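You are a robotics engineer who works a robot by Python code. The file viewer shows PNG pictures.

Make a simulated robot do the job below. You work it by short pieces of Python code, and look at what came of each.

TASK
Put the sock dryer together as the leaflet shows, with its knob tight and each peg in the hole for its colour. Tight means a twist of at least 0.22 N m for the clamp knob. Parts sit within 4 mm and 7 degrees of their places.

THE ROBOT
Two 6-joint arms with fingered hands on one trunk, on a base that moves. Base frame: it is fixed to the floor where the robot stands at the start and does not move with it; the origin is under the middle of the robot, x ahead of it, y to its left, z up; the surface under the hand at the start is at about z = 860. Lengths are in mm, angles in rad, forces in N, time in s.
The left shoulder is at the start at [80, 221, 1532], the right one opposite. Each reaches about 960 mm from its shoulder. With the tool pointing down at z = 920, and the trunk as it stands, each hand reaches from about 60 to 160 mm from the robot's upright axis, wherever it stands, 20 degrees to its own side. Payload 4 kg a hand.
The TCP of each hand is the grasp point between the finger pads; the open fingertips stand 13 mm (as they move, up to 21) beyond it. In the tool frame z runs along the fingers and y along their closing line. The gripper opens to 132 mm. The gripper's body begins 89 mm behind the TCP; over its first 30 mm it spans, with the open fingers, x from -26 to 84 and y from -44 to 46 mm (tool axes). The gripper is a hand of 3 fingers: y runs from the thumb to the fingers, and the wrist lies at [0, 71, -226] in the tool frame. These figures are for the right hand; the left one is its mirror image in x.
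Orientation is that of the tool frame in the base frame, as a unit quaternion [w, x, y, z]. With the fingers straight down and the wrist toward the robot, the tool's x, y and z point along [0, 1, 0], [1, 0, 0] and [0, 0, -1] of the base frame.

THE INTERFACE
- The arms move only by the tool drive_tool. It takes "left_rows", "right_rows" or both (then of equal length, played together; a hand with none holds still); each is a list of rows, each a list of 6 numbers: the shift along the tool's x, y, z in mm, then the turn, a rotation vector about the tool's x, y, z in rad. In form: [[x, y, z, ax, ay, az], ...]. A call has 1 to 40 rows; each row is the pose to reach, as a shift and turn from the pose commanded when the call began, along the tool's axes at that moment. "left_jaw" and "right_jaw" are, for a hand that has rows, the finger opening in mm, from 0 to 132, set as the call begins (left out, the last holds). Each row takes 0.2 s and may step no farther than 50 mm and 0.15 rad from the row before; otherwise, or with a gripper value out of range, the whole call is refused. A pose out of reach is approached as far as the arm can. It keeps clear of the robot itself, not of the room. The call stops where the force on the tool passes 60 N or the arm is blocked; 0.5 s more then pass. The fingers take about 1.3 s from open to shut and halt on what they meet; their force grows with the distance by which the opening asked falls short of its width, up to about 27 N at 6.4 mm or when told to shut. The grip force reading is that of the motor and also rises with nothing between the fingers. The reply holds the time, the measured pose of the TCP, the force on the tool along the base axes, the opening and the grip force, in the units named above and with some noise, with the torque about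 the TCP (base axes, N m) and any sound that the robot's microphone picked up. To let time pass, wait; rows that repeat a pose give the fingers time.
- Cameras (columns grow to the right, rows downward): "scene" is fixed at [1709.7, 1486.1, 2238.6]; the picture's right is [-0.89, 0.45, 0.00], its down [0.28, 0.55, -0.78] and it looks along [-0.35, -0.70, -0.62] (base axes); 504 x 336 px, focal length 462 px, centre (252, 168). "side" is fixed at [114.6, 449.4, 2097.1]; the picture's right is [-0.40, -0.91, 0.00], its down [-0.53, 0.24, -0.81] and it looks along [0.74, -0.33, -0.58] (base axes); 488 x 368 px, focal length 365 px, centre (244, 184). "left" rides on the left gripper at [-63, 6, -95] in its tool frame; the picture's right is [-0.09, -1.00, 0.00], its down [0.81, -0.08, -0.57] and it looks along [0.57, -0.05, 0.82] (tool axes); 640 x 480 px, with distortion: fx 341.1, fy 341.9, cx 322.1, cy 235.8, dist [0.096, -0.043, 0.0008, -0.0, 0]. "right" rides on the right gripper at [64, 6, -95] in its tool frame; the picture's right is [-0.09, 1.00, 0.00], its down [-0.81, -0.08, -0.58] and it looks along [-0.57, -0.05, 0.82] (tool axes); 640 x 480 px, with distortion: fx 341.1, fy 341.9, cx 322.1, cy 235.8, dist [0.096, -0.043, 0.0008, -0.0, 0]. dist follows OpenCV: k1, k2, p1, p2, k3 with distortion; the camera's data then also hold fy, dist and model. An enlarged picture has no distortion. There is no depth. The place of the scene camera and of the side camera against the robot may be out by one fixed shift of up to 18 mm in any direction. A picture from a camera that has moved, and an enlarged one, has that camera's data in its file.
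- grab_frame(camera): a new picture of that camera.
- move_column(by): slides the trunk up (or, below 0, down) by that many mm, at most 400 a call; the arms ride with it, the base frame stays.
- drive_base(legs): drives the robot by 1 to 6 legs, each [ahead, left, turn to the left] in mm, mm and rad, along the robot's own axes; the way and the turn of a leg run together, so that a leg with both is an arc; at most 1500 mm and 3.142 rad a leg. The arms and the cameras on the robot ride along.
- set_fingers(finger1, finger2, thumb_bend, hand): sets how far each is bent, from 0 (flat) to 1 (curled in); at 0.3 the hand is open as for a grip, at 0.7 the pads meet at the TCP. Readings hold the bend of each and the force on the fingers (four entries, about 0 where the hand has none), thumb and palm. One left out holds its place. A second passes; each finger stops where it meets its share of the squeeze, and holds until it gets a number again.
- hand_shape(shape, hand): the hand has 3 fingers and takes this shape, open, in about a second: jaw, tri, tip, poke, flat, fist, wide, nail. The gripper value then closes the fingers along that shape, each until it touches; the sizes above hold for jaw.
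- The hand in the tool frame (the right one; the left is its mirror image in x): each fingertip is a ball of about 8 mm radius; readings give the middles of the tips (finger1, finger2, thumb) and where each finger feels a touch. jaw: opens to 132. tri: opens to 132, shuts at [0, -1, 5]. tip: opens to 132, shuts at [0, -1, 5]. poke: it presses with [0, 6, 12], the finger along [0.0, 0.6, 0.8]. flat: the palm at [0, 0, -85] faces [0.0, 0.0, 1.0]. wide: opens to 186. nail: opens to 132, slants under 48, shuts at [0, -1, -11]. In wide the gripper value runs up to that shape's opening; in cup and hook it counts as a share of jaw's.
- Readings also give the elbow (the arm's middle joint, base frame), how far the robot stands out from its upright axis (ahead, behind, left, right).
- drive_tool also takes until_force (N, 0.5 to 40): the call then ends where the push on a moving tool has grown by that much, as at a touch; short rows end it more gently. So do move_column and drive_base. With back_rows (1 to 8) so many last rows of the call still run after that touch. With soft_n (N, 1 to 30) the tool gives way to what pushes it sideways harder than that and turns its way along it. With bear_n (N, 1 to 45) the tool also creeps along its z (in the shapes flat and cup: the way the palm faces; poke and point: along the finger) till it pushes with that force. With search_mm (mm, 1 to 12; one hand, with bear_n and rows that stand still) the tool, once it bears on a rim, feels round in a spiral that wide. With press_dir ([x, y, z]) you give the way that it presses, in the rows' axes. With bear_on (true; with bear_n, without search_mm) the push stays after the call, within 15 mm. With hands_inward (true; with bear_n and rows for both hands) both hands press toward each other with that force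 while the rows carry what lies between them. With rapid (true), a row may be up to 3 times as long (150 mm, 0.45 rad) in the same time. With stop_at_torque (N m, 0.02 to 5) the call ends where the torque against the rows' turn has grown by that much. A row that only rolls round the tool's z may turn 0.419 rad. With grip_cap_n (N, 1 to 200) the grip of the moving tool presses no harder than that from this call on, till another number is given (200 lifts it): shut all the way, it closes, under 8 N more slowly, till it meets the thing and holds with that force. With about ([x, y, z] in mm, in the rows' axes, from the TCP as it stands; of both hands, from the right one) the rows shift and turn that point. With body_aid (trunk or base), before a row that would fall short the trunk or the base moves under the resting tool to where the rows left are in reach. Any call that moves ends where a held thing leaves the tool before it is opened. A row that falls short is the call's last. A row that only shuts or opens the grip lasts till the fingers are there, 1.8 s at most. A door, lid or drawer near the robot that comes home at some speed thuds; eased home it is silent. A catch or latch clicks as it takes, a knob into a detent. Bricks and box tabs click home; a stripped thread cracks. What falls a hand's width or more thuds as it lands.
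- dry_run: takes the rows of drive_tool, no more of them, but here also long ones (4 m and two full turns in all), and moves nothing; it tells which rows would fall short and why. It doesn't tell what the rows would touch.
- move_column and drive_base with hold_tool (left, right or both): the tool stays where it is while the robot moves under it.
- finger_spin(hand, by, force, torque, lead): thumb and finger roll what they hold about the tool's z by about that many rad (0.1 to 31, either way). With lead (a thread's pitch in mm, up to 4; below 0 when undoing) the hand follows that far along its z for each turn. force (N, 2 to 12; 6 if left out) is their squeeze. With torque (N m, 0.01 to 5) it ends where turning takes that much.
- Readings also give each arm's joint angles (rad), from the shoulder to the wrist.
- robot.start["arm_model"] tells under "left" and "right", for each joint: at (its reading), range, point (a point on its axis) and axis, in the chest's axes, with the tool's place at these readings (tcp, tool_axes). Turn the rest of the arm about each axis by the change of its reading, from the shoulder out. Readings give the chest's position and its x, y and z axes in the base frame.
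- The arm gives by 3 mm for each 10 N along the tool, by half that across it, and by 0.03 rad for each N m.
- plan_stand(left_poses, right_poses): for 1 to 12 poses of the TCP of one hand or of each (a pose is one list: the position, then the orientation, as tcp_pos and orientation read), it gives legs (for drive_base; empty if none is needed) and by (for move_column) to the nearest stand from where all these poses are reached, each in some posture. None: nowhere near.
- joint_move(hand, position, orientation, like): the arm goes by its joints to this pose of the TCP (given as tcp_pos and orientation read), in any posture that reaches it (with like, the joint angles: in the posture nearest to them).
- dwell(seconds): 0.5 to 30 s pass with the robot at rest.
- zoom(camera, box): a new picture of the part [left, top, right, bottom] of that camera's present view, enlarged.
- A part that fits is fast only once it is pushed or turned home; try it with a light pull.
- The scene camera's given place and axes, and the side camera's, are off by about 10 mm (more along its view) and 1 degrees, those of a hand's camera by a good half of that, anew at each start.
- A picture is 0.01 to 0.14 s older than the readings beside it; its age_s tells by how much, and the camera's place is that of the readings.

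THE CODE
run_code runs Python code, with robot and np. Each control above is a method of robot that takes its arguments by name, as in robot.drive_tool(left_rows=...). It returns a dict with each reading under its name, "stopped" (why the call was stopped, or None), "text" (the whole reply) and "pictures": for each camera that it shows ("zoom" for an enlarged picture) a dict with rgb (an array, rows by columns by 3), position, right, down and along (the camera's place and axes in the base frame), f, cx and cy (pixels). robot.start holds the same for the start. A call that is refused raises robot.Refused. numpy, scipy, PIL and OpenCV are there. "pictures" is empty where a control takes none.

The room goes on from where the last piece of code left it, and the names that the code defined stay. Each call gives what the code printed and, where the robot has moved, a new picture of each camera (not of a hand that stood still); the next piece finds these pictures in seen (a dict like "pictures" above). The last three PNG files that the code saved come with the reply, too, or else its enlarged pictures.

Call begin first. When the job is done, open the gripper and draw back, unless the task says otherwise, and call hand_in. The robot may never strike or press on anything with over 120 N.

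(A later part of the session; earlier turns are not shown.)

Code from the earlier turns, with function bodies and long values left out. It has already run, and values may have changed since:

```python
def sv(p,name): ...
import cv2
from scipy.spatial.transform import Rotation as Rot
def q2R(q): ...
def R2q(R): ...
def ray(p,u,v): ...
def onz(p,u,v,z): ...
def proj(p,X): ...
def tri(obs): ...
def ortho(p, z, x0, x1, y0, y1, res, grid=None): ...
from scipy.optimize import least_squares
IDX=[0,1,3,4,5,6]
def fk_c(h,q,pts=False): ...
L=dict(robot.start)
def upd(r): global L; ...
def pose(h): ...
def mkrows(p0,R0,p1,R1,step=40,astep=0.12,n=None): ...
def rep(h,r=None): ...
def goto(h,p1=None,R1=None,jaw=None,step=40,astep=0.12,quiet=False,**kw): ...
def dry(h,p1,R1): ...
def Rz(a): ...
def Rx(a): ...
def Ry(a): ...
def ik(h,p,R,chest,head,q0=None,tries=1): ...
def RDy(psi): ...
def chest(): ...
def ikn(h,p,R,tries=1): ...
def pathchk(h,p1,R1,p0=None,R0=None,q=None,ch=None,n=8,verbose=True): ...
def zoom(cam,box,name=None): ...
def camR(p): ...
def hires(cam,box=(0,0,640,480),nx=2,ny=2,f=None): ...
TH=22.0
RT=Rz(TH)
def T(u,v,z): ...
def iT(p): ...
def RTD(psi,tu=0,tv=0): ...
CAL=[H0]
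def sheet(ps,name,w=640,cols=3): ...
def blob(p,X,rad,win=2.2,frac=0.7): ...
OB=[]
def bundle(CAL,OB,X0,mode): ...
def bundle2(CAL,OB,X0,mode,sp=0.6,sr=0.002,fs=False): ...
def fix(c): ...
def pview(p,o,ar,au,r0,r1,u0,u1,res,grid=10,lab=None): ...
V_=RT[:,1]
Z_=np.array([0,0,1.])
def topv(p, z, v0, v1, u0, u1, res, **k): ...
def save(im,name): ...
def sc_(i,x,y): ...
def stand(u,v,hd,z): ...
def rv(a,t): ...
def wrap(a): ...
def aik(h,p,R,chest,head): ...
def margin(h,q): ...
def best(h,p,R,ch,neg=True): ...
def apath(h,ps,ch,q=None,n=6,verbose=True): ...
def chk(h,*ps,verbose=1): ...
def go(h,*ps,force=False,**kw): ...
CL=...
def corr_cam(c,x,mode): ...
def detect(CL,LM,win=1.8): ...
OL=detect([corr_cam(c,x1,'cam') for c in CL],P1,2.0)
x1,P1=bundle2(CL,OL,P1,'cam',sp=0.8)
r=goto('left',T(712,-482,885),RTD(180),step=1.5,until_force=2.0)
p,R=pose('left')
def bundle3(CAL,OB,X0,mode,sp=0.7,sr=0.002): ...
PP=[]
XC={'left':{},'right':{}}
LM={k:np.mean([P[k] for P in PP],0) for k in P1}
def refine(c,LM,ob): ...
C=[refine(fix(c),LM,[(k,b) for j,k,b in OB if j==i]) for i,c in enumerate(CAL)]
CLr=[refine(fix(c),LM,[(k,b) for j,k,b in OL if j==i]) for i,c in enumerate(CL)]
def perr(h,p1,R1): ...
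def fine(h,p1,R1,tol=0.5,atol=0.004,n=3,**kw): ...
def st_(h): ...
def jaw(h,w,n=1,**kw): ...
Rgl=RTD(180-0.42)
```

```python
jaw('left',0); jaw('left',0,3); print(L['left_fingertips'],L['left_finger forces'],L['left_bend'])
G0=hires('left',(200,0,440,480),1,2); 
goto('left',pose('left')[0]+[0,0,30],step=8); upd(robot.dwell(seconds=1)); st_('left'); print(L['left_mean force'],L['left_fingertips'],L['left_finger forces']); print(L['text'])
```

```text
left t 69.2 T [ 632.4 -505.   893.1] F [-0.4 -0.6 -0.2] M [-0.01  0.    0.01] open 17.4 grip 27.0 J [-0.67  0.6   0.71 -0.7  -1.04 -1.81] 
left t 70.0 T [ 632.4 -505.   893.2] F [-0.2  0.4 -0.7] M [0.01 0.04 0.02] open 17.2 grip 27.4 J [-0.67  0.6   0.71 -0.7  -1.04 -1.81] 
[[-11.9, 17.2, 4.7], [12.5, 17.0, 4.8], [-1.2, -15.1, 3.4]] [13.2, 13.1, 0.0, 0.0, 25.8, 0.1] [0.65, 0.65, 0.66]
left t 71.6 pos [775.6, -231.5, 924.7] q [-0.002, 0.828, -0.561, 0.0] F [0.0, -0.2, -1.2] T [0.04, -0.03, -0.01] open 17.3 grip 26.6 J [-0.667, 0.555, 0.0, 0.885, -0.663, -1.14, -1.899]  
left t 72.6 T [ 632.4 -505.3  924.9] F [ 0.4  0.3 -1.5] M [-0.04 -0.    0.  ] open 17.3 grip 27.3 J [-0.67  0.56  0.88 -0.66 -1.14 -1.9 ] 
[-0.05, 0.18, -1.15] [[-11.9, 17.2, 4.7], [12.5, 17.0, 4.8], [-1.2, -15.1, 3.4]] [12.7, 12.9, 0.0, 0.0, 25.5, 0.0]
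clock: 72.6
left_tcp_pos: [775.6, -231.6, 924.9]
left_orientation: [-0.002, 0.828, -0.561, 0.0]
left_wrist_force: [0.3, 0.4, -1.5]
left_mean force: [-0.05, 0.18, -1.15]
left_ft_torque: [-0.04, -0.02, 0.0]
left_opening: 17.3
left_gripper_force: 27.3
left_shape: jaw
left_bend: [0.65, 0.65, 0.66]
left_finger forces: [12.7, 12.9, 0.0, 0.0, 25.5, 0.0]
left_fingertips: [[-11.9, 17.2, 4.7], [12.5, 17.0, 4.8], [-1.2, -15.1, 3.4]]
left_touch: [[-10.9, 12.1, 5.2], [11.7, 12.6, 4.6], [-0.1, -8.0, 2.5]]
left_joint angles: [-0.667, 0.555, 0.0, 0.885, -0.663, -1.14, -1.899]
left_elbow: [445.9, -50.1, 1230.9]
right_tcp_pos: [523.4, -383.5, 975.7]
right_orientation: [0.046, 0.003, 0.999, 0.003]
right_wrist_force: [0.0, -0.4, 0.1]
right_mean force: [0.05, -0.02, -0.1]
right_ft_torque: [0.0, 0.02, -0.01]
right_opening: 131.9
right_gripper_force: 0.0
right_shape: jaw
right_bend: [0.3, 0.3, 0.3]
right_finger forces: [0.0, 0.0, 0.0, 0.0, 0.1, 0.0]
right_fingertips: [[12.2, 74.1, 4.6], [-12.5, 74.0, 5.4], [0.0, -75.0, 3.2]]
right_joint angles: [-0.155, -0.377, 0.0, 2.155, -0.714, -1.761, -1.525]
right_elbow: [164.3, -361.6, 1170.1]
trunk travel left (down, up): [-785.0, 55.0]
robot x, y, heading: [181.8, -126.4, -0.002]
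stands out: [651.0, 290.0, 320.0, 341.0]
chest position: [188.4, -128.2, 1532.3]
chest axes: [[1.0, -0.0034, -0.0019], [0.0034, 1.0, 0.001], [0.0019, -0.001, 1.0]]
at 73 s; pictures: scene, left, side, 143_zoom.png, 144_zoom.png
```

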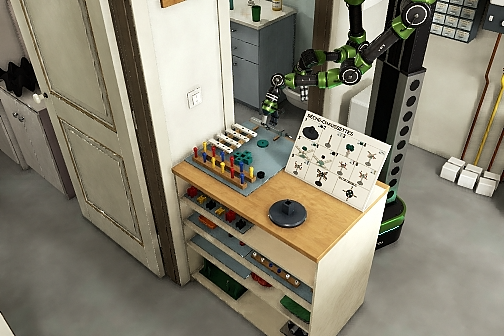

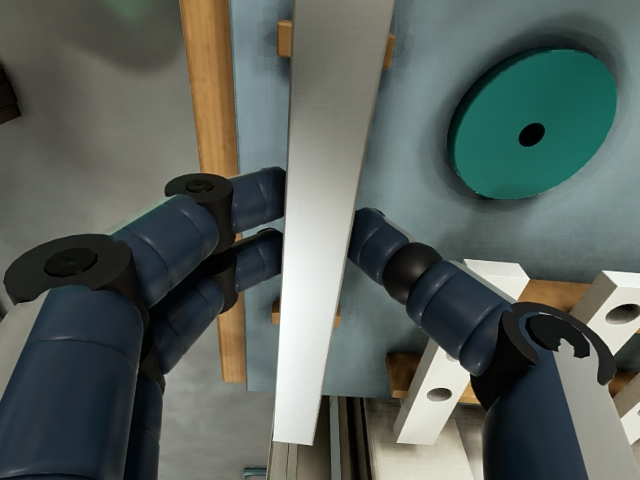

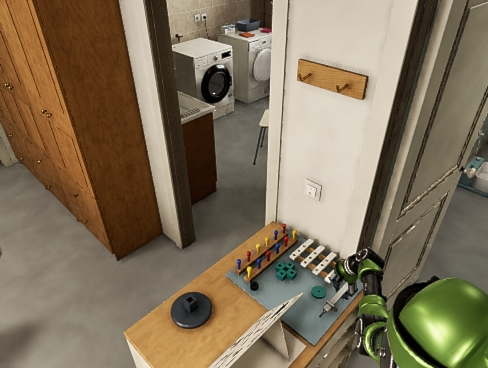

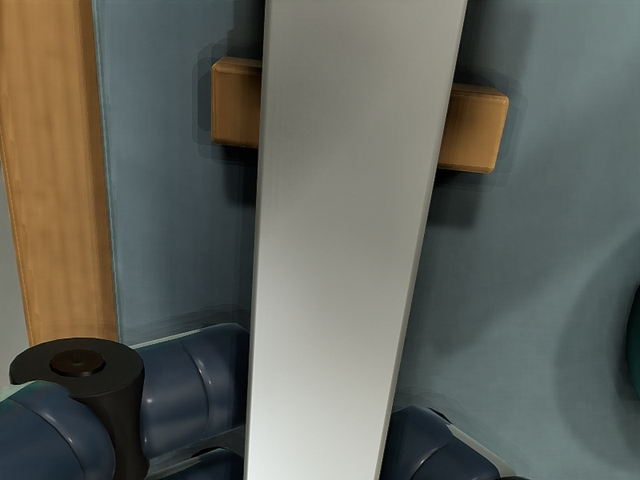

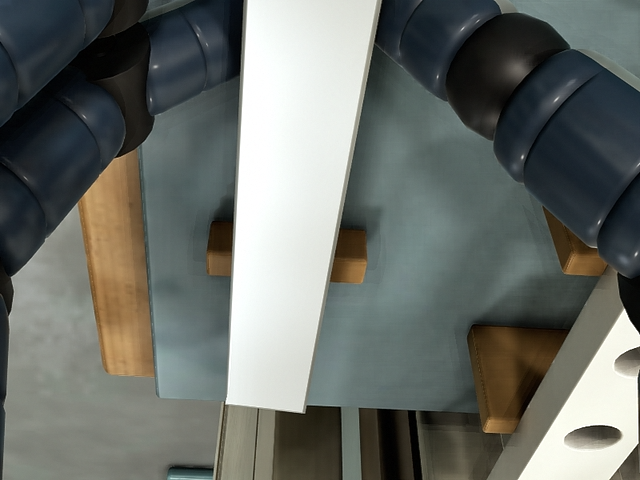

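```python
go('left',(T(620,-490,1060),Rgl),step=25)
r=upd(robot.drive_base(legs=[[-230,110,0]])); print(r['stopped'],L['robot x, y, heading'])
def RB(p): # robot frame -> base frame
    x,y,hd=L['robot x, y, heading']; return np.array([x,y,0])+Rz(np.degrees(hd))@np.array(p,float)
def hdeg(): return np.degrees(L['robot x, y, heading'][2])
def Rside(h,az):  # horizontal hand, camera on top, pointing at azimuth az (base frame, deg)
    d=Rz(az)@np.array([1.,0,0]); x=-Z_ if h=='left' else Z_
    return np.array([x,np.cross(d,x),d]).T
ps=[(RB([540,20,1150]),Rside('left',hdeg()-20))]
chk('left',*ps,verbose=2)
ps2=[(RB([540,60,1150]),Rside('left',hdeg()+0))]
chk('left',*ps2,verbose=2)
```

```text
left t 74.3 pos [759.7, -221.7, 1057.0] q [0.003, 0.826, -0.564, 0.0] F [0.4, -1.0, -1.6] T [0.0, -0.05, -0.01] open 17.4 grip 27.2 J [-0.668, 0.483, 0.0, 1.395, -0.586, -1.494, -2.166]  
None [-53.7, -18.1, 0.003]
0.0 [-0.66  0.49  1.37 -0.58 -1.48 -2.17] 0.52
0.17 [-0.74  0.35  1.55 -0.78 -1.31 -2.4 ] 0.6
0.33 [-0.8   0.18  1.7  -0.92 -1.06 -2.62] 0.38
0.5 [-0.79 -0.    1.82 -1.01 -0.72 -2.82] 0.18
0.67 [-0.7  -0.17  1.9  -0.96 -0.3  -3.15] -0.15
0.83 [-0.49 -0.28  1.94 -1.74  0.27 -2.65] 0.36
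1.0 [-0.2  -0.29  1.93 -1.64  0.85 -3.04] -0.04
0.0 [-0.66  0.49  1.37 -0.58 -1.48 -2.17] 0.52
0.17 [-0.73  0.38  1.52 -0.78 -1.37 -2.41] 0.6
0.33 [-0.79  0.24  1.65 -0.93 -1.19 -2.63] 0.37
0.5 [-0.81  0.07  1.77 -1.05 -0.94 -2.83] 0.17
0.67 [-0.77 -0.1   1.88 -1.11 -0.62 -3.04] -0.04
0.83 [-0.63 -0.26  1.95 -0.96 -0.22 -3.46] -0.45
1.0 [-0.36 -0.36  1.99 -1.73  0.34 -2.97] 0.03
at 77 s; pictures: scene, right, left, side
```

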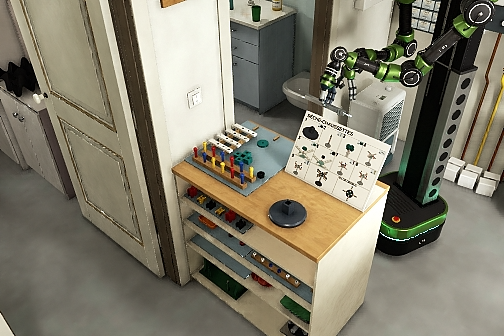

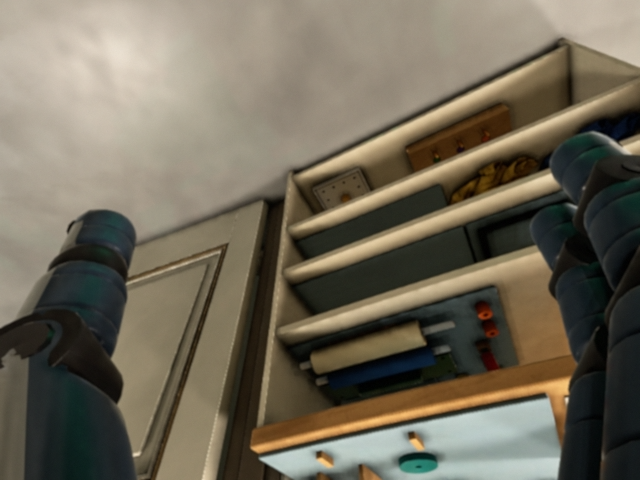

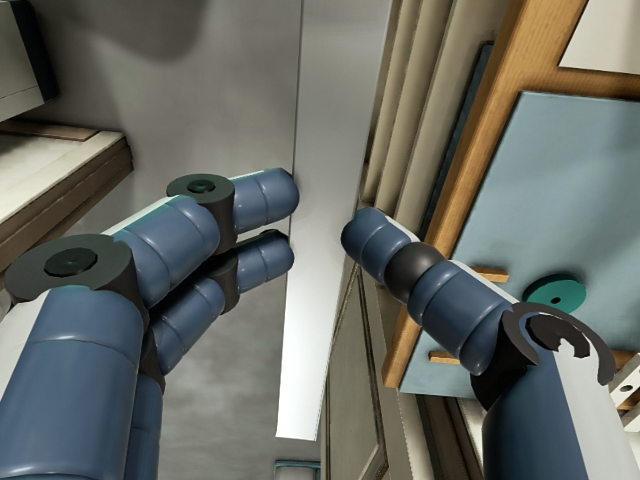

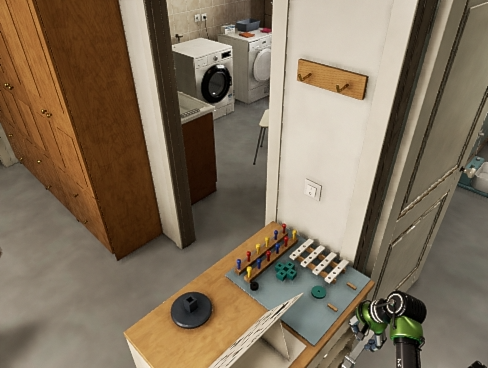

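```python
print(L['text'][:900])
G1=hires('left',(200,100,440,480),1,2); sv(G1,'a.png')
zoom('scene',[305,85,355,125],'b.png')
```

```text
clock: 77.2
left_tcp_pos: [526.7, -109.2, 1056.9]
left_orientation: [0.002, 0.829, -0.56, -0.002]
left_wrist_force: [0.7, -0.5, -1.7]
left_ft_torque: [-0.01, -0.02, -0.01]
left_opening: 17.4
left_gripper_force: 26.7
left_shape: jaw
left_bend: [0.65, 0.66, 0.66]
left_finger forces: [12.7, 13.0, 0.0, 0.0, 25.8, 0.1]
left_fingertips: [[-11.9, 16.2, 4.0], [12.3, 16.0, 4.6], [-0.2, -15.2, 2.9]]
left_touch: [[-11.9, 11.6, 4.6], [12.7, 11.2, 4.2], [-0.2, -9.4, 3.4]]
left_joint angles: [-0.667, 0.483, 0.0, 1.395, -0.586, -1.496, -2.168]
left_elbow: [195.6, 76.8, 1219.0]
right_tcp_pos: [292.1, -272.3, 976.8]
right_orientation: [0.045, 0.0, 0.999, 0.002]
right_wrist_force: [0.3, 0.9, 0.4]
right_ft_torque: [0.02, 0.01, -0.02]
right_opening: 131.9
right_gripper_force: 0.0
right_shape: jaw
right_bend: [0.3, 0.3, 0.3]
right_finger forces: [0.0, 0.0, 0.1, 0.1, 0.0, 0.1]
right_fingertips: [[12.2, 74.1,
at 77 s; pictures: a.png, b.png
```

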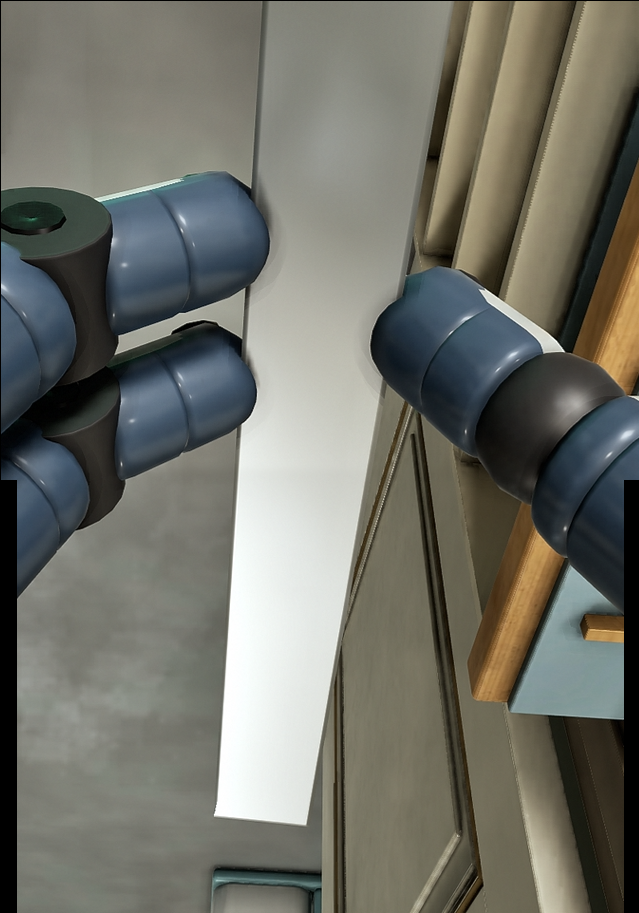

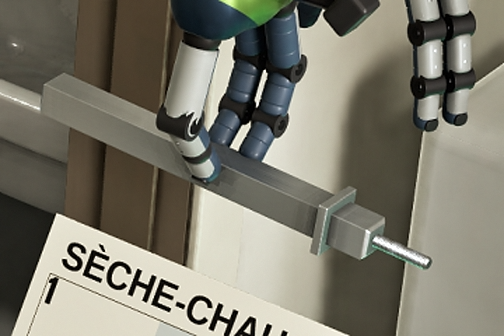

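```python
def intool(c):
    h=c['cam']; d=dict(c); d['pose']=(np.zeros(3),np.eye(3)); return corr_cam(d,XC[h]['tcp'],'tcp')
def depthw(c,a,b,w=20):
    o,d1=ray(c,*a);o,d2=ray(c,*b)
    P=[o+d*(1/d[2]) for d in (d1,d2)]; s=w/abs(P[0][1]-P[1][1]); return [o+(p-o)*s for p in P]
g1=intool(G1)
for a,b in [((262,2),(451,20)),((245,310),(388,400)),((215,815),(307,824))]: print(depthw(g1,a,b))
save(np.hstack([cv2.resize(G0['rgb'],None,fx=.8,fy=.8)[:900,:500],np.pad(G1['rgb'],((0,100),(0,0),(0,0)))[:900]]) if G0['rgb'].shape[0]*.8>=900 else G0['rgb'],'a.png')
print(G0['rgb'].shape,G0['f'],G1['f'])
for t in L['left_fingertips']: print(proj(g1,t))
```

```text
[array([-39.929,  11.438,   2.291]), array([-40.073,  -8.562,   2.291])]
[array([-3.583, 11.366, -1.285]), array([ 9.174, -8.634, -1.285])]
[array([126.537,  12.147,  -1.761]), array([128.602,  -7.853,  -1.761])]
(940, 639, 3) 694 838
[[212.504 228.304]]
[[210.817 377.407]]
[[444.442 330.027]]
at 77 s; pictures: a.png
```

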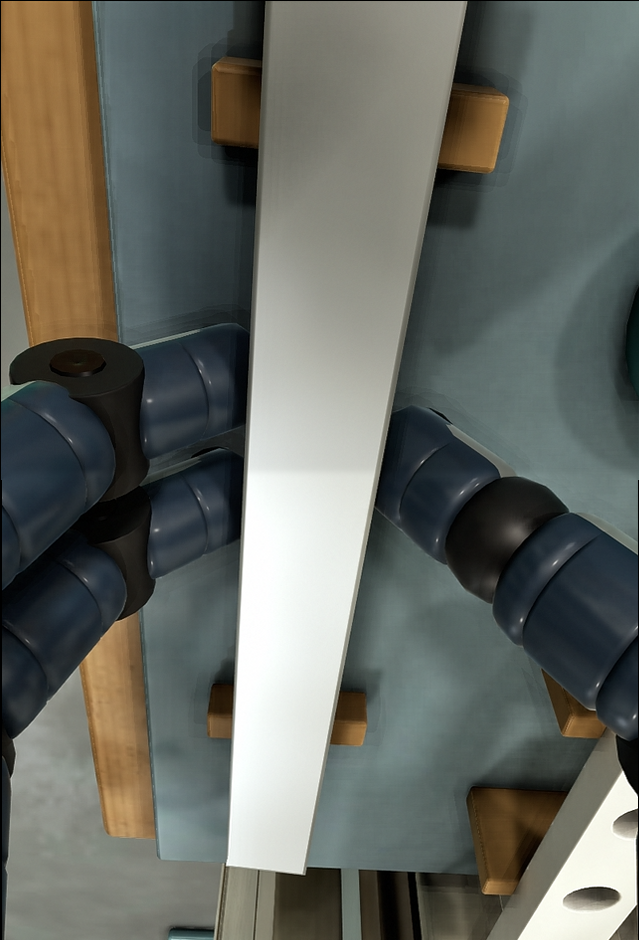

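```python
def edges_row(p,v,u0,u1):
    g=p['rgb'][v-3:v+4,u0:u1].astype(float).mean((0,2)); d=np.abs(np.gradient(g)); i=int(d.argmax()); 
    return u0+i+0.5*(d[i-1]-d[i+1])/(d[i-1]-2*d[i]+d[i+1])
za=zoom('left',[250,380,350,470])
upd(robot.dwell(seconds=0.5))
zb=zoom('left',[250,380,350,470])
print(L['clock'],L['left_fingertips'],L['left_touch'],L['left_opening'])
save(np.hstack([za['rgb'],zb['rgb']]),'a.png')
for z in (za,zb):
    m=(z['rgb'].min(2)>200); ys,xs=np.nonzero(m); print(z['f'],m.sum(),xs.mean(),ys.mean(),ys.max())
```

```text
77.7 [[-11.9, 16.2, 4.0], [12.3, 16.0, 4.6], [-0.2, -15.2, 2.9]] [[-12.5, 10.7, 3.7], [12.3, 11.0, 4.4], [0.2, -9.5, 3.7]] 17.4
1935.8 70933 315.21702169653054 152.61073125343634 323
1935.8 71370 315.1356872635561 152.9857503152585 451
at 78 s; pictures: scene, side, a.png
```

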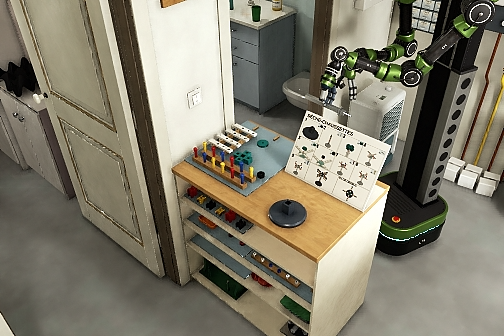

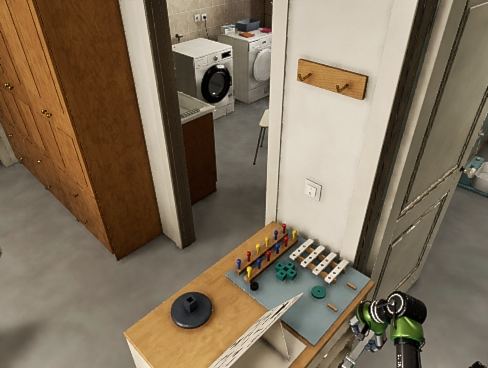

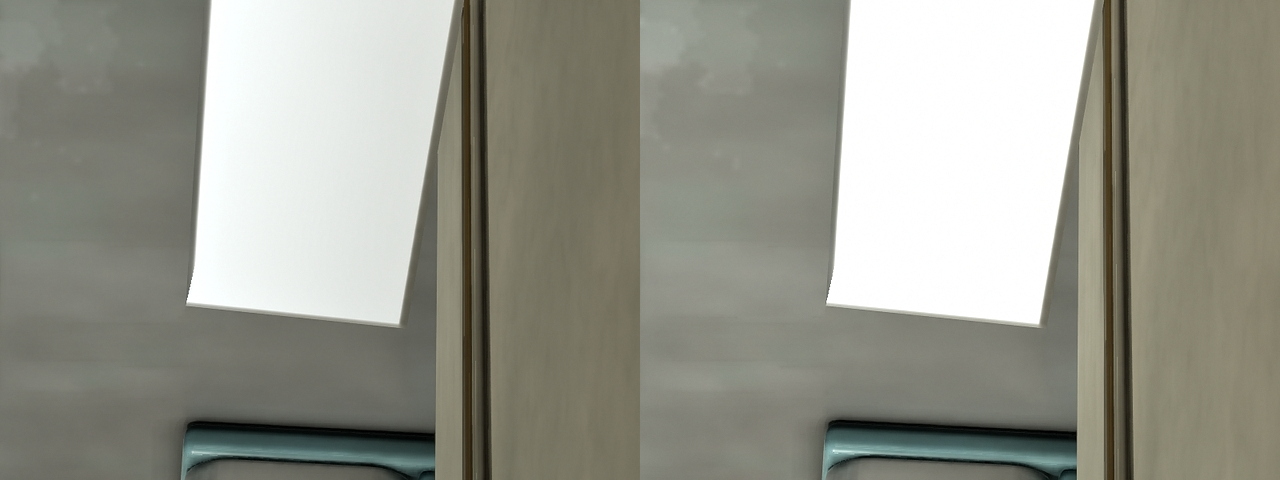

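```python
pL,RL=pose('left'); print(iT(pL),RT.T@RL)
ax=-RL[:,0]; zz=-RL[:,1]; Rr=np.array([ax,np.cross(zz,ax),zz]).T
pg=pL+RL@np.array([62,1.4,11.])
print(iT(pg),RT.T@Rr)
pre=pg-Rr[:,2]*75
if chk('right',(pre,Rr),(pg,Rr),verbose=2)>0.1:
    fine('right',pre,Rr,jaw=55,step=25,astep=0.09,tol=1.5)
print(L['left_fingertips'],L['left_touch'])
```

```text
[ 446.121 -298.883 1057.8  ] [[-0.002 -1.    -0.006]
 [-1.     0.003 -0.002]
 [ 0.002  0.006 -1.   ]]
[ 444.499 -360.898 1046.914] [[ 0.002  0.006  1.   ]
 [ 1.     0.002 -0.003]
 [-0.002  1.    -0.006]]
0.0 [-0.16 -0.36  2.13 -0.71 -1.76 -1.52] 0.24
0.17 [-0.01 -0.35  2.18 -0.49 -1.7  -1.42] 0.3
0.33 [ 0.11 -0.35  2.18 -0.25 -1.62 -1.3 ] 0.38
0.5 [ 0.21 -0.35  2.16 -0.02 -1.5  -1.17] 0.41
0.67 [ 0.25 -0.37  2.1   0.19 -1.33 -1.04] 0.47
0.83 [ 0.24 -0.37  2.01  0.38 -1.11 -0.91] 0.55
1.0 [ 0.16 -0.36  1.9   0.56 -0.83 -0.77] 0.67
0.0 [ 0.16 -0.36  1.9   0.56 -0.83 -0.77] 0.67
0.17 [ 0.14 -0.33  1.88  0.54 -0.83 -0.74] 0.69
0.33 [ 0.11 -0.3   1.85  0.51 -0.82 -0.71] 0.71
0.5 [ 0.09 -0.27  1.83  0.49 -0.81 -0.68] 0.74
0.67 [ 0.07 -0.24  1.8   0.48 -0.81 -0.65] 0.76
0.83 [ 0.06 -0.21  1.78  0.46 -0.8  -0.62] 0.79
1.0 [ 0.04 -0.18  1.75  0.44 -0.8  -0.6 ] 0.81
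right t 83.8 T [ 369.2 -360.4 1047.5] F [ 0.5  0.4 -0.1] M [0.01 0.02 0.  ] open 55.3 grip 0.1 J [ 0.17 -0.38  1.91  0.57 -0.83 -0.78] 
[[-11.9, 16.2, 4.0], [12.3, 16.0, 4.6], [-0.2, -15.2, 2.9]] [[-12.4, 10.9, 3.9], [11.3, 11.4, 4.1], [1.0, -9.2, 4.5]]
at 84 s; pictures: scene, right, side
```

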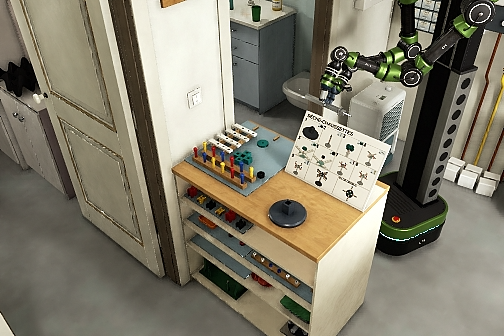

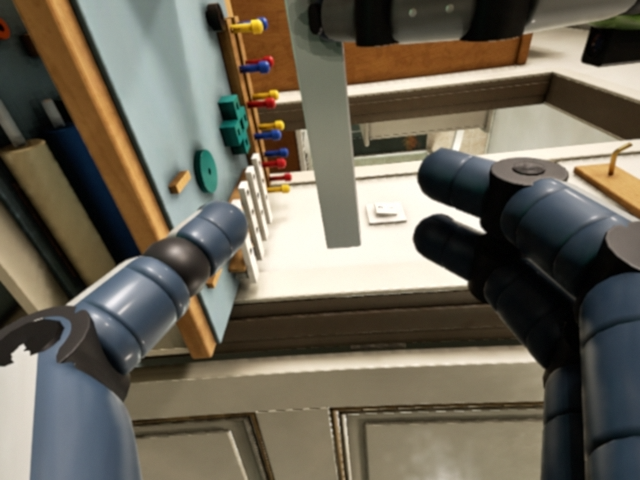

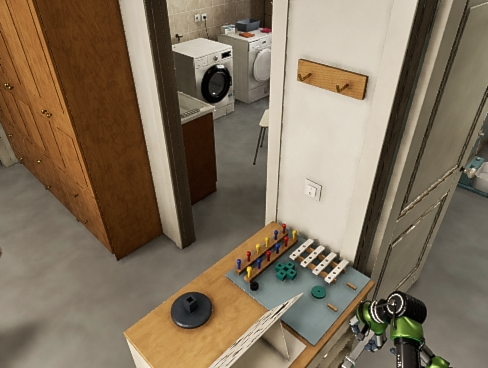

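```python
G2=fix(hires('right',(240,0,420,280),1,2)); 
pL,RL=pose('left'); print(iT(pL))
im=pview(G2,T(iT(pL)[0]-11.4,0,0),V_,Z_,-440,-270,1020,1090,0.15)
G3=hires('left',(200,100,440,480),1,2)
save(im,'a.png'); sv(G3,'b.png')
```

```text
[ 446.121 -298.883 1057.9  ]
at 84 s; pictures: a.png, b.png
```

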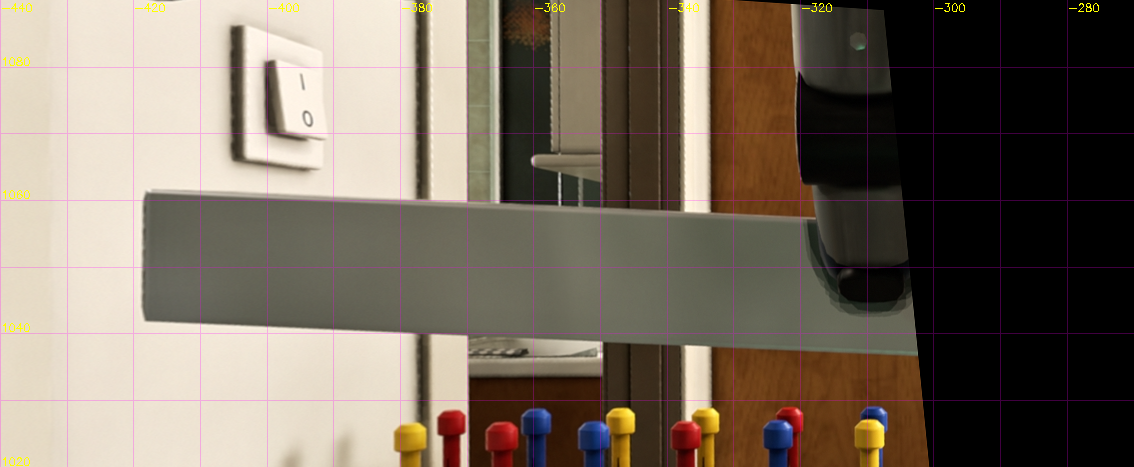

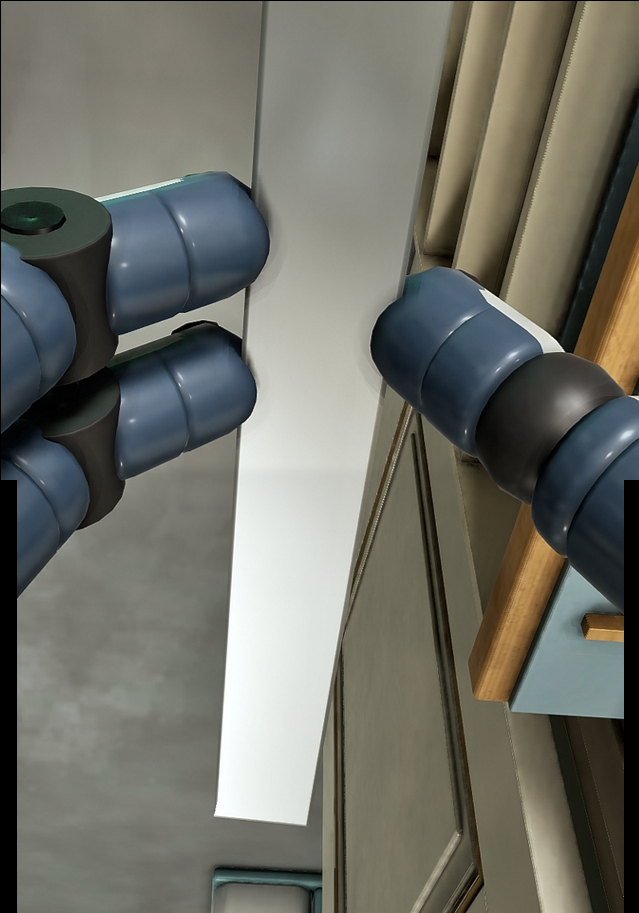

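```python
Rr2=RT@Rx(-2.4)@RT.T@Rr
pg=T(443,-361,1049.6)
fine('right',pg,Rr2,step=15)
jaw('right',24); 
jaw('right',0); jaw('right',0,2); st_('left'); print(L['right_fingertips'],L['right_touch'],L['right_finger forces'],L['left_fingertips'])
```

```text
right t 86.8 T [ 442.8 -361.1 1049.2] F [0.4 0.2 0.2] M [-0.   -0.03  0.  ] open 55.3 grip 0.1 J [ 0.04 -0.21  1.79  0.41 -0.79 -0.6 ] 
right t 88.5 T [ 442.6 -361.2 1049.2] F [ 0.3 -0.1  0.4] M [-0.01 -0.01  0.01] open 21.8 grip 0.0 J [ 0.04 -0.21  1.79  0.41 -0.79 -0.61] 
right t 89.6 T [ 442.8 -361.3 1049.2] F [ 0.6 -0.6  0.1] M [ 0.01 -0.   -0.01] open 17.4 grip 27.1 J [ 0.04 -0.21  1.79  0.41 -0.79 -0.61] 
right t 90.1 T [ 442.8 -361.3 1049.2] F [ 0.5 -0.3 -0.5] M [ 0.01 -0.04  0.  ] open 17.4 grip 26.5 J [ 0.04 -0.21  1.79  0.41 -0.79 -0.61] 
left t 90.1 T [ 446.  -298.9 1058. ] F [-1.2  0.2 -0.9] M [-0.05  0.07  0.02] open 16.6 grip 26.7 J [-0.67  0.48  1.4  -0.58 -1.5  -2.17] 
[[11.9, 15.1, 5.1], [-12.5, 15.4, 4.8], [-0.3, -14.9, 2.8]] [[11.0, 10.3, 5.4], [-12.0, 9.6, 5.2], [0.4, -10.3, 2.8]] [12.9, 12.5, 0.1, 0.0, 25.7, 0.0] [[-12.3, 15.2, 4.0], [12.0, 15.6, 4.6], [-0.2, -15.3, 4.1]]
at 90 s; pictures: scene, right, side
```

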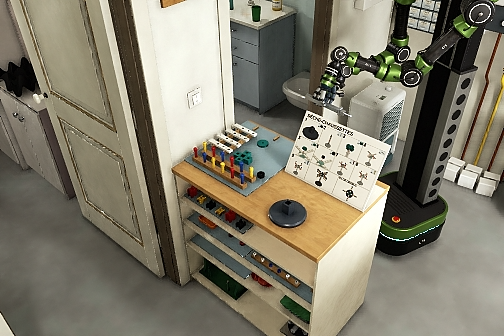

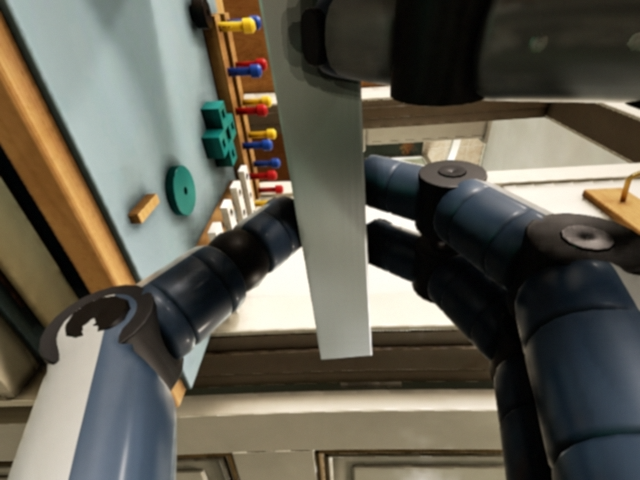

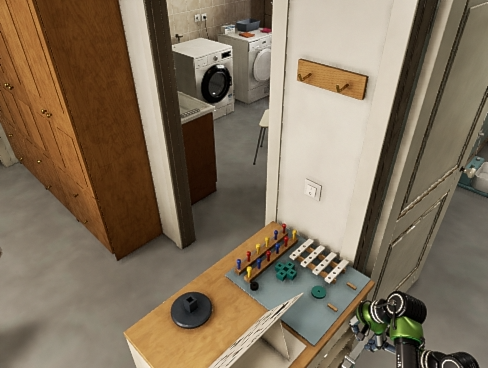

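```python
for h in ('left','right'):
  for az in (-90,-45,0,45,90):
    for sz in (1380,1530):
        ch=stand(1440,-130,180,sz); o=[]
        for z in (1100,1000):
            qs=aik(h,T(985,-125,z),Rside(h,TH+180+az),*ch)
            o+= [(np.round(q[IDX],2).tolist(),round(float(margin(h,q)),2)) for q in qs if margin(h,q)>0] or ['-']
        print(h,az,sz,*o)
```

```text
left -90 1380 - -
left -90 1530 - -
left -45 1380 ([-0.06, -0.28, 2.22, -1.63, 1.43, -2.76], 0.24) ([-0.06, -0.28, 2.22, 1.52, -1.43, 0.38], 0.35) ([-0.06, -0.31, 1.95, 1.56, -1.42, 0.08], 0.58)
left -45 1530 ([-0.06, -0.29, 1.8, 1.58, -1.42, -0.07], 0.58) ([-0.06, -0.21, 1.42, -1.52, 1.43, 2.78], 0.22) ([-0.06, -0.21, 1.42, 1.62, -1.43, -0.36], 0.57)
left 0 1380 ([-0.8, -0.42, 2.33, 2.85, 0.35, -1.29], 0.02) ([-0.8, -0.42, 2.33, -0.3, -0.35, 1.85], 0.24) ([-0.8, -0.45, 2.05, 1.91, 0.11, -0.33], 0.52) ([-0.8, -0.45, 2.05, -1.23, -0.11, 2.81], 0.2)
left 0 1530 ([-0.8, -0.43, 1.89, 0.76, 0.14, 0.82], 0.67) ([-0.8, -0.43, 1.89, -2.38, -0.14, -2.33], 0.48) ([-0.8, -0.33, 1.52, 0.26, 0.4, 1.33], 0.82)
left 45 1380 ([-1.11, 0.01, 1.94, 1.72, 1.22, -0.41], 0.62) ([-1.11, 0.01, 1.94, -1.42, -1.22, 2.73], 0.27) ([-1.11, -0.02, 1.69, 1.61, 1.2, -0.1], 0.76)
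left 45 1530 ([-1.11, -0.01, 1.53, 1.55, 1.2, 0.06], 0.76) ([-1.11, 0.08, 1.11, 1.43, 1.22, 0.4], 0.76) ([-1.11, 0.08, 1.11, -1.71, -1.22, -2.74], 0.26)
left 90 1380 ([-0.97, 0.46, 1.32, 1.51, 1.84, -0.22], 0.17) ([-0.97, 0.46, 1.32, -1.63, -1.84, 2.92], 0.08) ([-0.97, 0.48, 1.01, 1.6, 1.85, 0.09], 0.16)
left 90 1530 ([-0.97, 0.54, 0.75, 1.65, 1.84, 0.29], 0.17) ([-0.97, 0.54, 0.75, -1.49, -1.84, -2.85], 0.15) -
right -90 1380 ([-0.96, 0.44, 1.36, 1.51, 1.83, -0.24], 0.18) ([-0.96, 0.44, 1.36, -1.63, -1.83, 2.9], 0.1) ([-0.96, 0.45, 1.05, 1.59, 1.84, 0.07], 0.17)
right -90 1530 ([-0.96, 0.5, 0.82, 1.64, 1.83, 0.26], 0.18) ([-0.96, 0.5, 0.82, -1.5, -1.83, -2.88], 0.12) -
right -45 1380 ([-1.1, -0.01, 1.97, 1.73, 1.21, -0.42], 0.6) ([-1.1, -0.01, 1.97, -1.41, -1.21, 2.73], 0.28) ([-1.1, -0.05, 1.71, 1.61, 1.19, -0.1], 0.77)
right -45 1530 ([-1.1, -0.04, 1.55, 1.55, 1.18, 0.05], 0.77) ([-1.1, 0.06, 1.14, 1.43, 1.21, 0.4], 0.77) ([-1.1, 0.06, 1.14, -1.71, -1.21, -2.75], 0.26)
right 0 1380 ([-0.76, -0.45, 2.34, -0.2, -0.34, 1.76], 0.22) ([-0.76, -0.47, 2.06, 1.98, 0.07, -0.41], 0.5) ([-0.76, -0.47, 2.06, -1.16, -0.07, 2.73], 0.27)
right 0 1530 ([-0.76, -0.45, 1.9, 0.54, 0.13, 1.03], 0.66) ([-0.76, -0.45, 1.9, -2.6, -0.13, -2.11], 0.26) ([-0.76, -0.35, 1.53, 0.17, 0.4, 1.41], 0.8)
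right 45 1380 ([-0.02, -0.28, 2.22, -1.61, 1.47, -2.76], 0.24) ([-0.02, -0.28, 2.22, 1.53, -1.47, 0.38], 0.34) ([-0.02, -0.31, 1.95, 1.56, -1.46, 0.08], 0.55)
right 45 1530 ([-0.02, -0.3, 1.8, 1.58, -1.46, -0.07], 0.55) ([-0.02, -0.21, 1.42, -1.53, 1.47, 2.78], 0.22) ([-0.02, -0.21, 1.42, 1.61, -1.47, -0.36], 0.54)
right 90 1380 - -
right 90 1530 - -
at 90 s; pictures: none, as the robot has not moved
```

```python
jaw('left',45); jaw('left',45,2); st_('right'); print(L['right_fingertips'],L['right_touch'],L['right_finger forces'])
G2=fix(hires('right',(240,0,420,380),1,2)); 
im=pview(G2,T(434.7,0,0),V_,Z_,-440,-270,1020,1090,0.15); save(im,'a.png')
```

```text
left t 91.5 T [ 446.2 -298.9 1058.3] F [ 0.2 -0.5 -0.4] M [ 0.01 -0.    0.  ] open 44.9 grip 0.2 J [-0.67  0.48  1.4  -0.59 -1.5  -2.17] 
left t 92.1 T [ 446.1 -298.9 1058.3] F [ 0.1 -0.   0.1] M [ 0.01 -0.04  0.01] open 45.0 grip 0.0 J [-0.67  0.48  1.4  -0.59 -1.5  -2.17] 
right t 92.1 T [ 442.6 -361.3 1049. ] F [0.1 0.4 0. ] M [-0.1  -0.03  0.02] open 17.3 grip 27.1 J [ 0.04 -0.21  1.79  0.41 -0.79 -0.61] 
[[11.9, 15.1, 5.1], [-12.2, 16.2, 4.5], [-0.3, -14.9, 2.8]] [[11.7, 10.2, 5.2], [-12.4, 10.8, 6.0], [0.6, -9.6, 2.8]] [12.4, 13.0, 0.0, 0.0, 26.8, 0.1]
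at 92 s; pictures: scene, left, side, a.png
```

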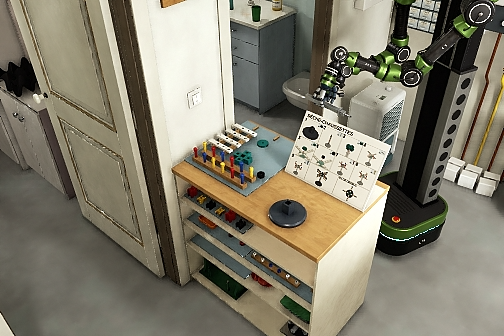

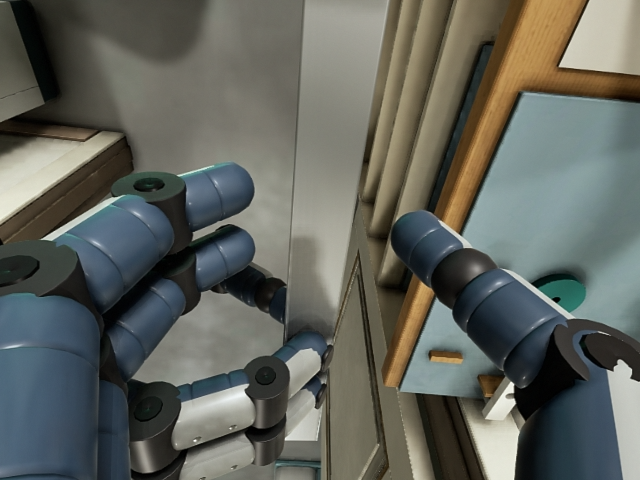

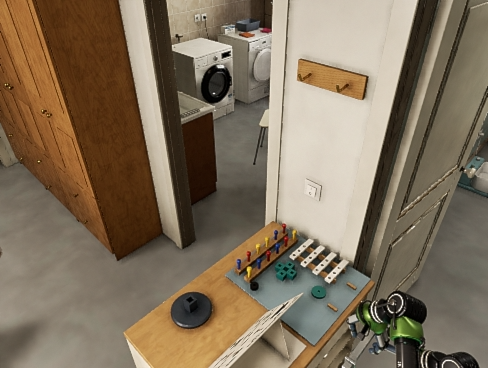

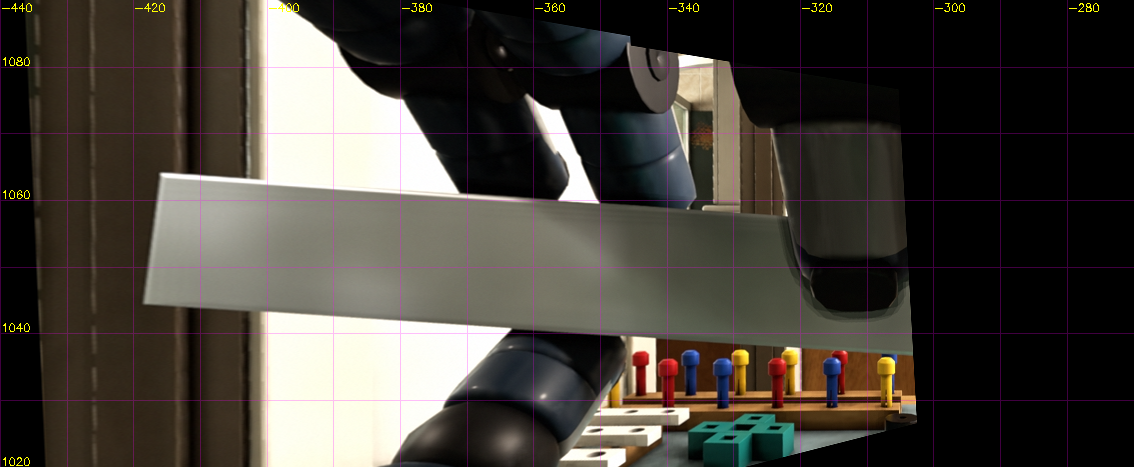

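```python
RL2=RT@Rx(-4)@RTD(180).T@RTD(180)  # placeholder
RL2=RT@Rx(-4)@RT.T@RTD(180)
fine('left',T(445.3,-251,1045.5),RL2,step=12)
st_('right')
jaw('left',24); jaw('left',0); jaw('left',0,2); st_('right'); print(L['left_fingertips'],L['left_touch'],L['left_finger forces'])
```

```text
left t 95.4 T [ 445.6 -251.8 1045. ] F [-0.2 -1.  -0.6] M [-0.   -0.06  0.01] open 45.0 grip 0.0 J [-0.61  0.33  1.59 -0.54 -1.46 -2.19] 
right t 95.4 T [ 442.7 -361.1 1049. ] F [ 0.3 -0.7 -0.1] M [-0.07 -0.01 -0.04] open 17.2 grip 26.9 J [ 0.04 -0.21  1.79  0.41 -0.79 -0.61] 
left t 96.9 T [ 445.6 -251.9 1045. ] F [-0.6  0.   0.2] M [ 0.02 -0.01  0.01] open 24.0 grip 0.1 J [-0.61  0.33  1.59 -0.54 -1.46 -2.19] 
left t 98.1 T [ 445.6 -251.9 1044.8] F [-0.3 -0.6 -0.5] M [0.03 0.06 0.04] open 15.9 grip 27.0 J [-0.61  0.33  1.59 -0.54 -1.46 -2.19] 
left t 98.6 T [ 445.6 -251.9 1044.8] F [-0.2 -0.6  0.5] M [-0.    0.04  0.02] open 15.9 grip 27.4 J [-0.61  0.33  1.59 -0.54 -1.46 -2.19] 
right t 98.6 T [ 442.7 -361.  1049.1] F [-0.8  1.  -0.8] M [-0.05 -0.08  0.01] open 16.9 grip 27.0 J [ 0.04 -0.21  1.79  0.41 -0.79 -0.61] 
[[-12.2, 14.7, 5.1], [12.1, 15.1, 5.0], [0.2, -15.7, 3.5]] [[-12.0, 10.3, 5.2], [10.3, 10.7, 5.6], [-0.3, -9.9, 2.9]] [14.2, 13.6, 0.0, 0.0, 27.9, 0.0]
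at 99 s; pictures: scene, left, side
```

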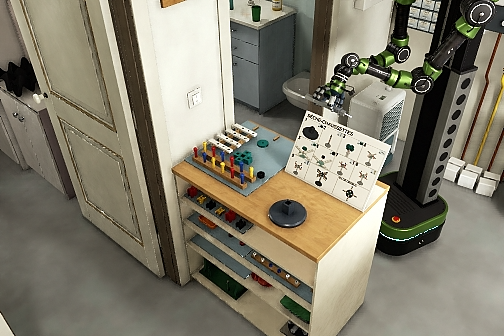

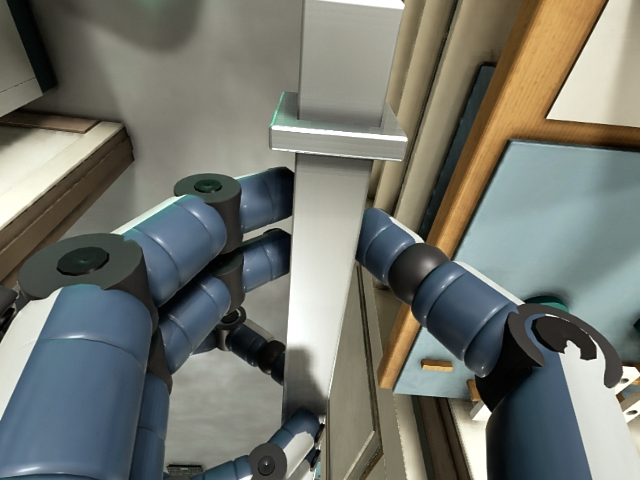

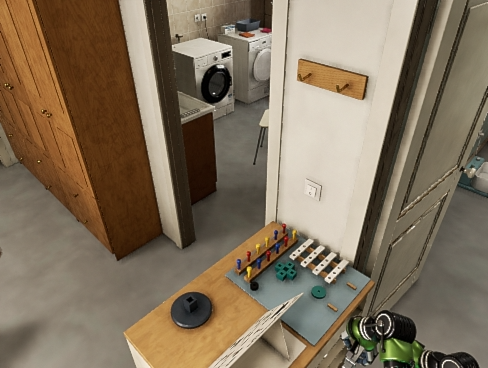

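```python
jaw('right',45); jaw('right',45,2); st_('left')
G2=fix(hires('right',(240,0,420,380),1,2)); 
im=pview(G2,T(435.7,0,0),V_,Z_,-440,-270,1020,1090,0.15); save(im,'a.png')
G3=fix(hires('left',(200,100,440,480),1,2)); 
pL,RL=pose('left')
save(pview(G3,pL+RL@np.array([0,0,-7.]),RL[:,0],-RL[:,1],-50,190,-30,30,0.18),'b.png')
```

```text
right t 99.8 T [ 442.7 -361.  1049.3] F [ 0.4 -0.3  0.2] M [-0.02  0.02  0.01] open 46.0 grip 0.0 J [ 0.04 -0.21  1.79  0.41 -0.79 -0.61] 
right t 100.3 T [ 442.7 -361.  1049.2] F [-0.4  0.6 -0.3] M [-0.02 -0.   -0.02] open 46.3 grip 0.0 J [ 0.04 -0.21  1.79  0.41 -0.79 -0.61] 
left t 100.3 T [ 445.6 -251.8 1044.6] F [0.6 0.2 0.8] M [ 0.1  -0.03  0.01] open 15.9 grip 27.1 J [-0.61  0.33  1.59 -0.54 -1.46 -2.19]
at 100 s; pictures: scene, right, side, a.png, b.png
```

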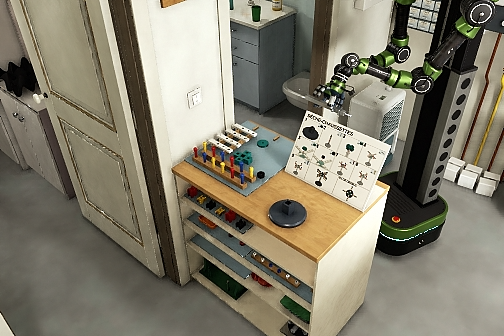

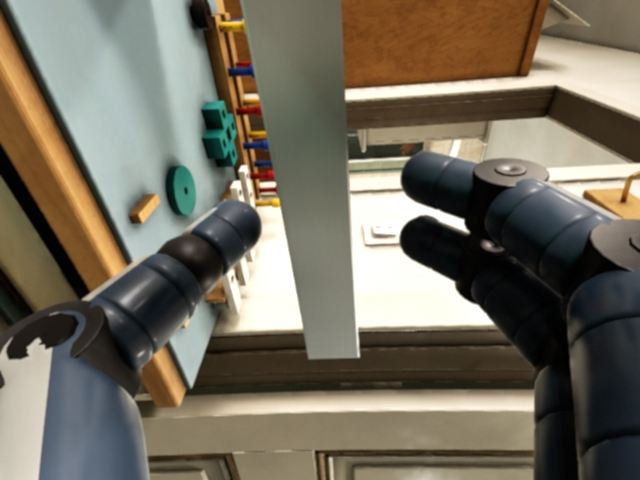

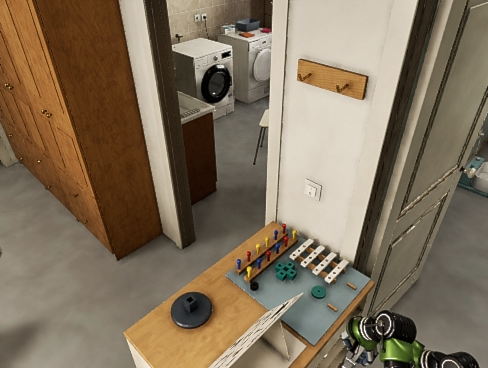

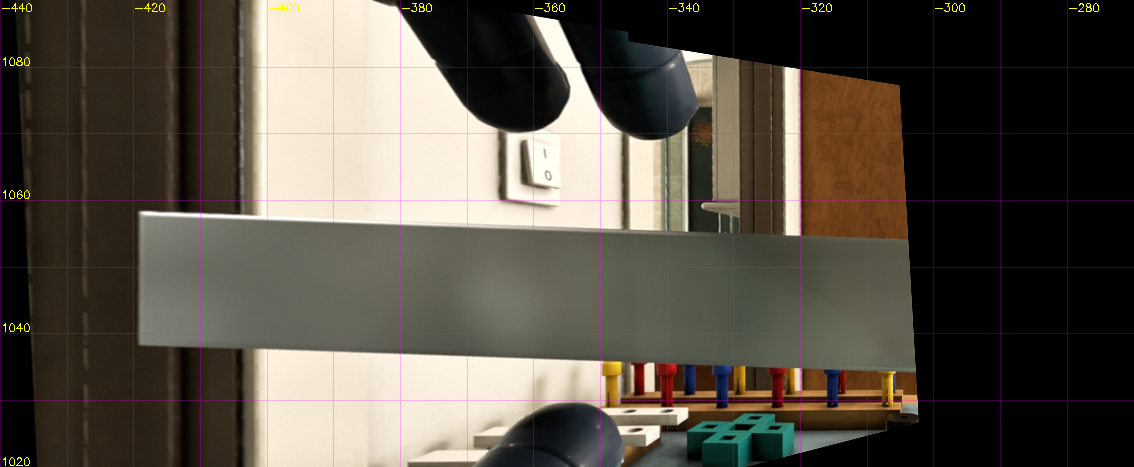

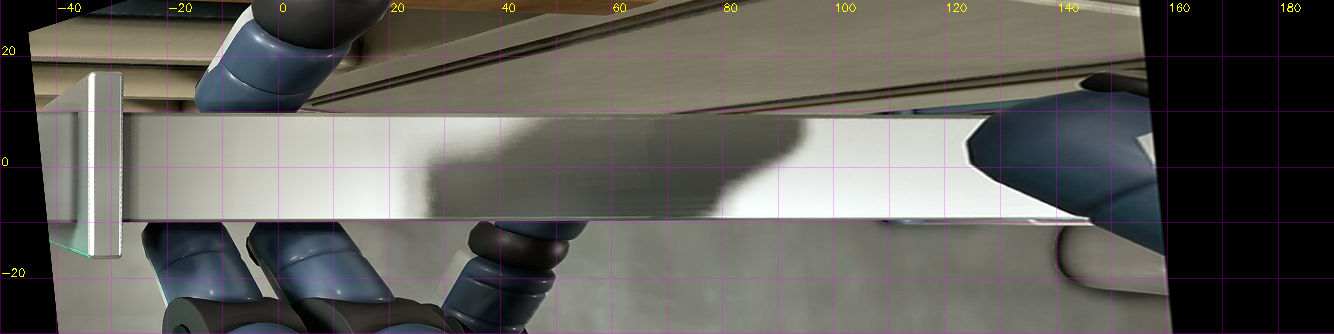

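```python
Rr2=RT@Rx(-2.0)@RT.T@Rr
fine('right',T(443,-308,1044.2),Rr2,step=10); st_('left')
jaw('right',24); jaw('right',0); jaw('right',0,2); st_('left'); print(L['right_fingertips'],L['right_touch'],L['right_finger forces'],L['left_fingertips'],L['stands out'])
```

```text
right t 103.7 T [ 443.  -305.  1043.6] F [ 0.1 -0.4  0.6] M [ 0.    0.   -0.01] open 46.3 grip 0.0 J [-0.14 -0.25  1.81  0.24 -0.72 -0.37] 
left t 103.7 T [ 445.6 -251.8 1044.6] F [ 0.6 -0.2  0. ] M [0.06 0.02 0.  ] open 15.8 grip 26.9 J [-0.61  0.33  1.59 -0.54 -1.46 -2.19] 
right t 105.4 T [ 443.1 -305.5 1044. ] F [ 1.5  0.  -1.2] M [0.03 0.01 0.  ] open 23.2 grip 0.0 J [-0.13 -0.25  1.81  0.24 -0.72 -0.37] 
right t 106.6 T [ 443.2 -306.9 1043.3] F [ 1.2 -0.7 -0.8] M [-0.   -0.05  0.  ] open 16.6 grip 27.6 J [-0.14 -0.25  1.81  0.24 -0.72 -0.37] 
right t 107.1 T [ 443.1 -306.8 1043.3] F [2.5 0.3 0.1] M [-0.05 -0.05  0.01] open 16.6 grip 26.6 J [-0.14 -0.25  1.81  0.24 -0.72 -0.37] 
left t 107.1 T [ 445.4 -251.8 1045. ] F [-1.   0.1 -0.7] M [ 0.02  0.06 -0.08] open 15.3 grip 27.5 J [-0.61  0.33  1.59 -0.53 -1.46 -2.2 ] 
[[12.2, 14.8, 5.2], [-11.4, 16.2, 5.2], [-0.4, -15.1, 3.2]] [[11.6, 9.9, 4.2], [-12.2, 10.5, 5.6], [0.3, -10.1, 2.5]] [11.8, 12.2, 0.0, 0.0, 25.0, 0.0] [[-12.2, 13.6, 5.0], [12.1, 15.1, 5.0], [0.2, -15.7, 3.5]] [617.0, 290.0, 320.0, 303.0]
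at 107 s; pictures: scene, right, side
```

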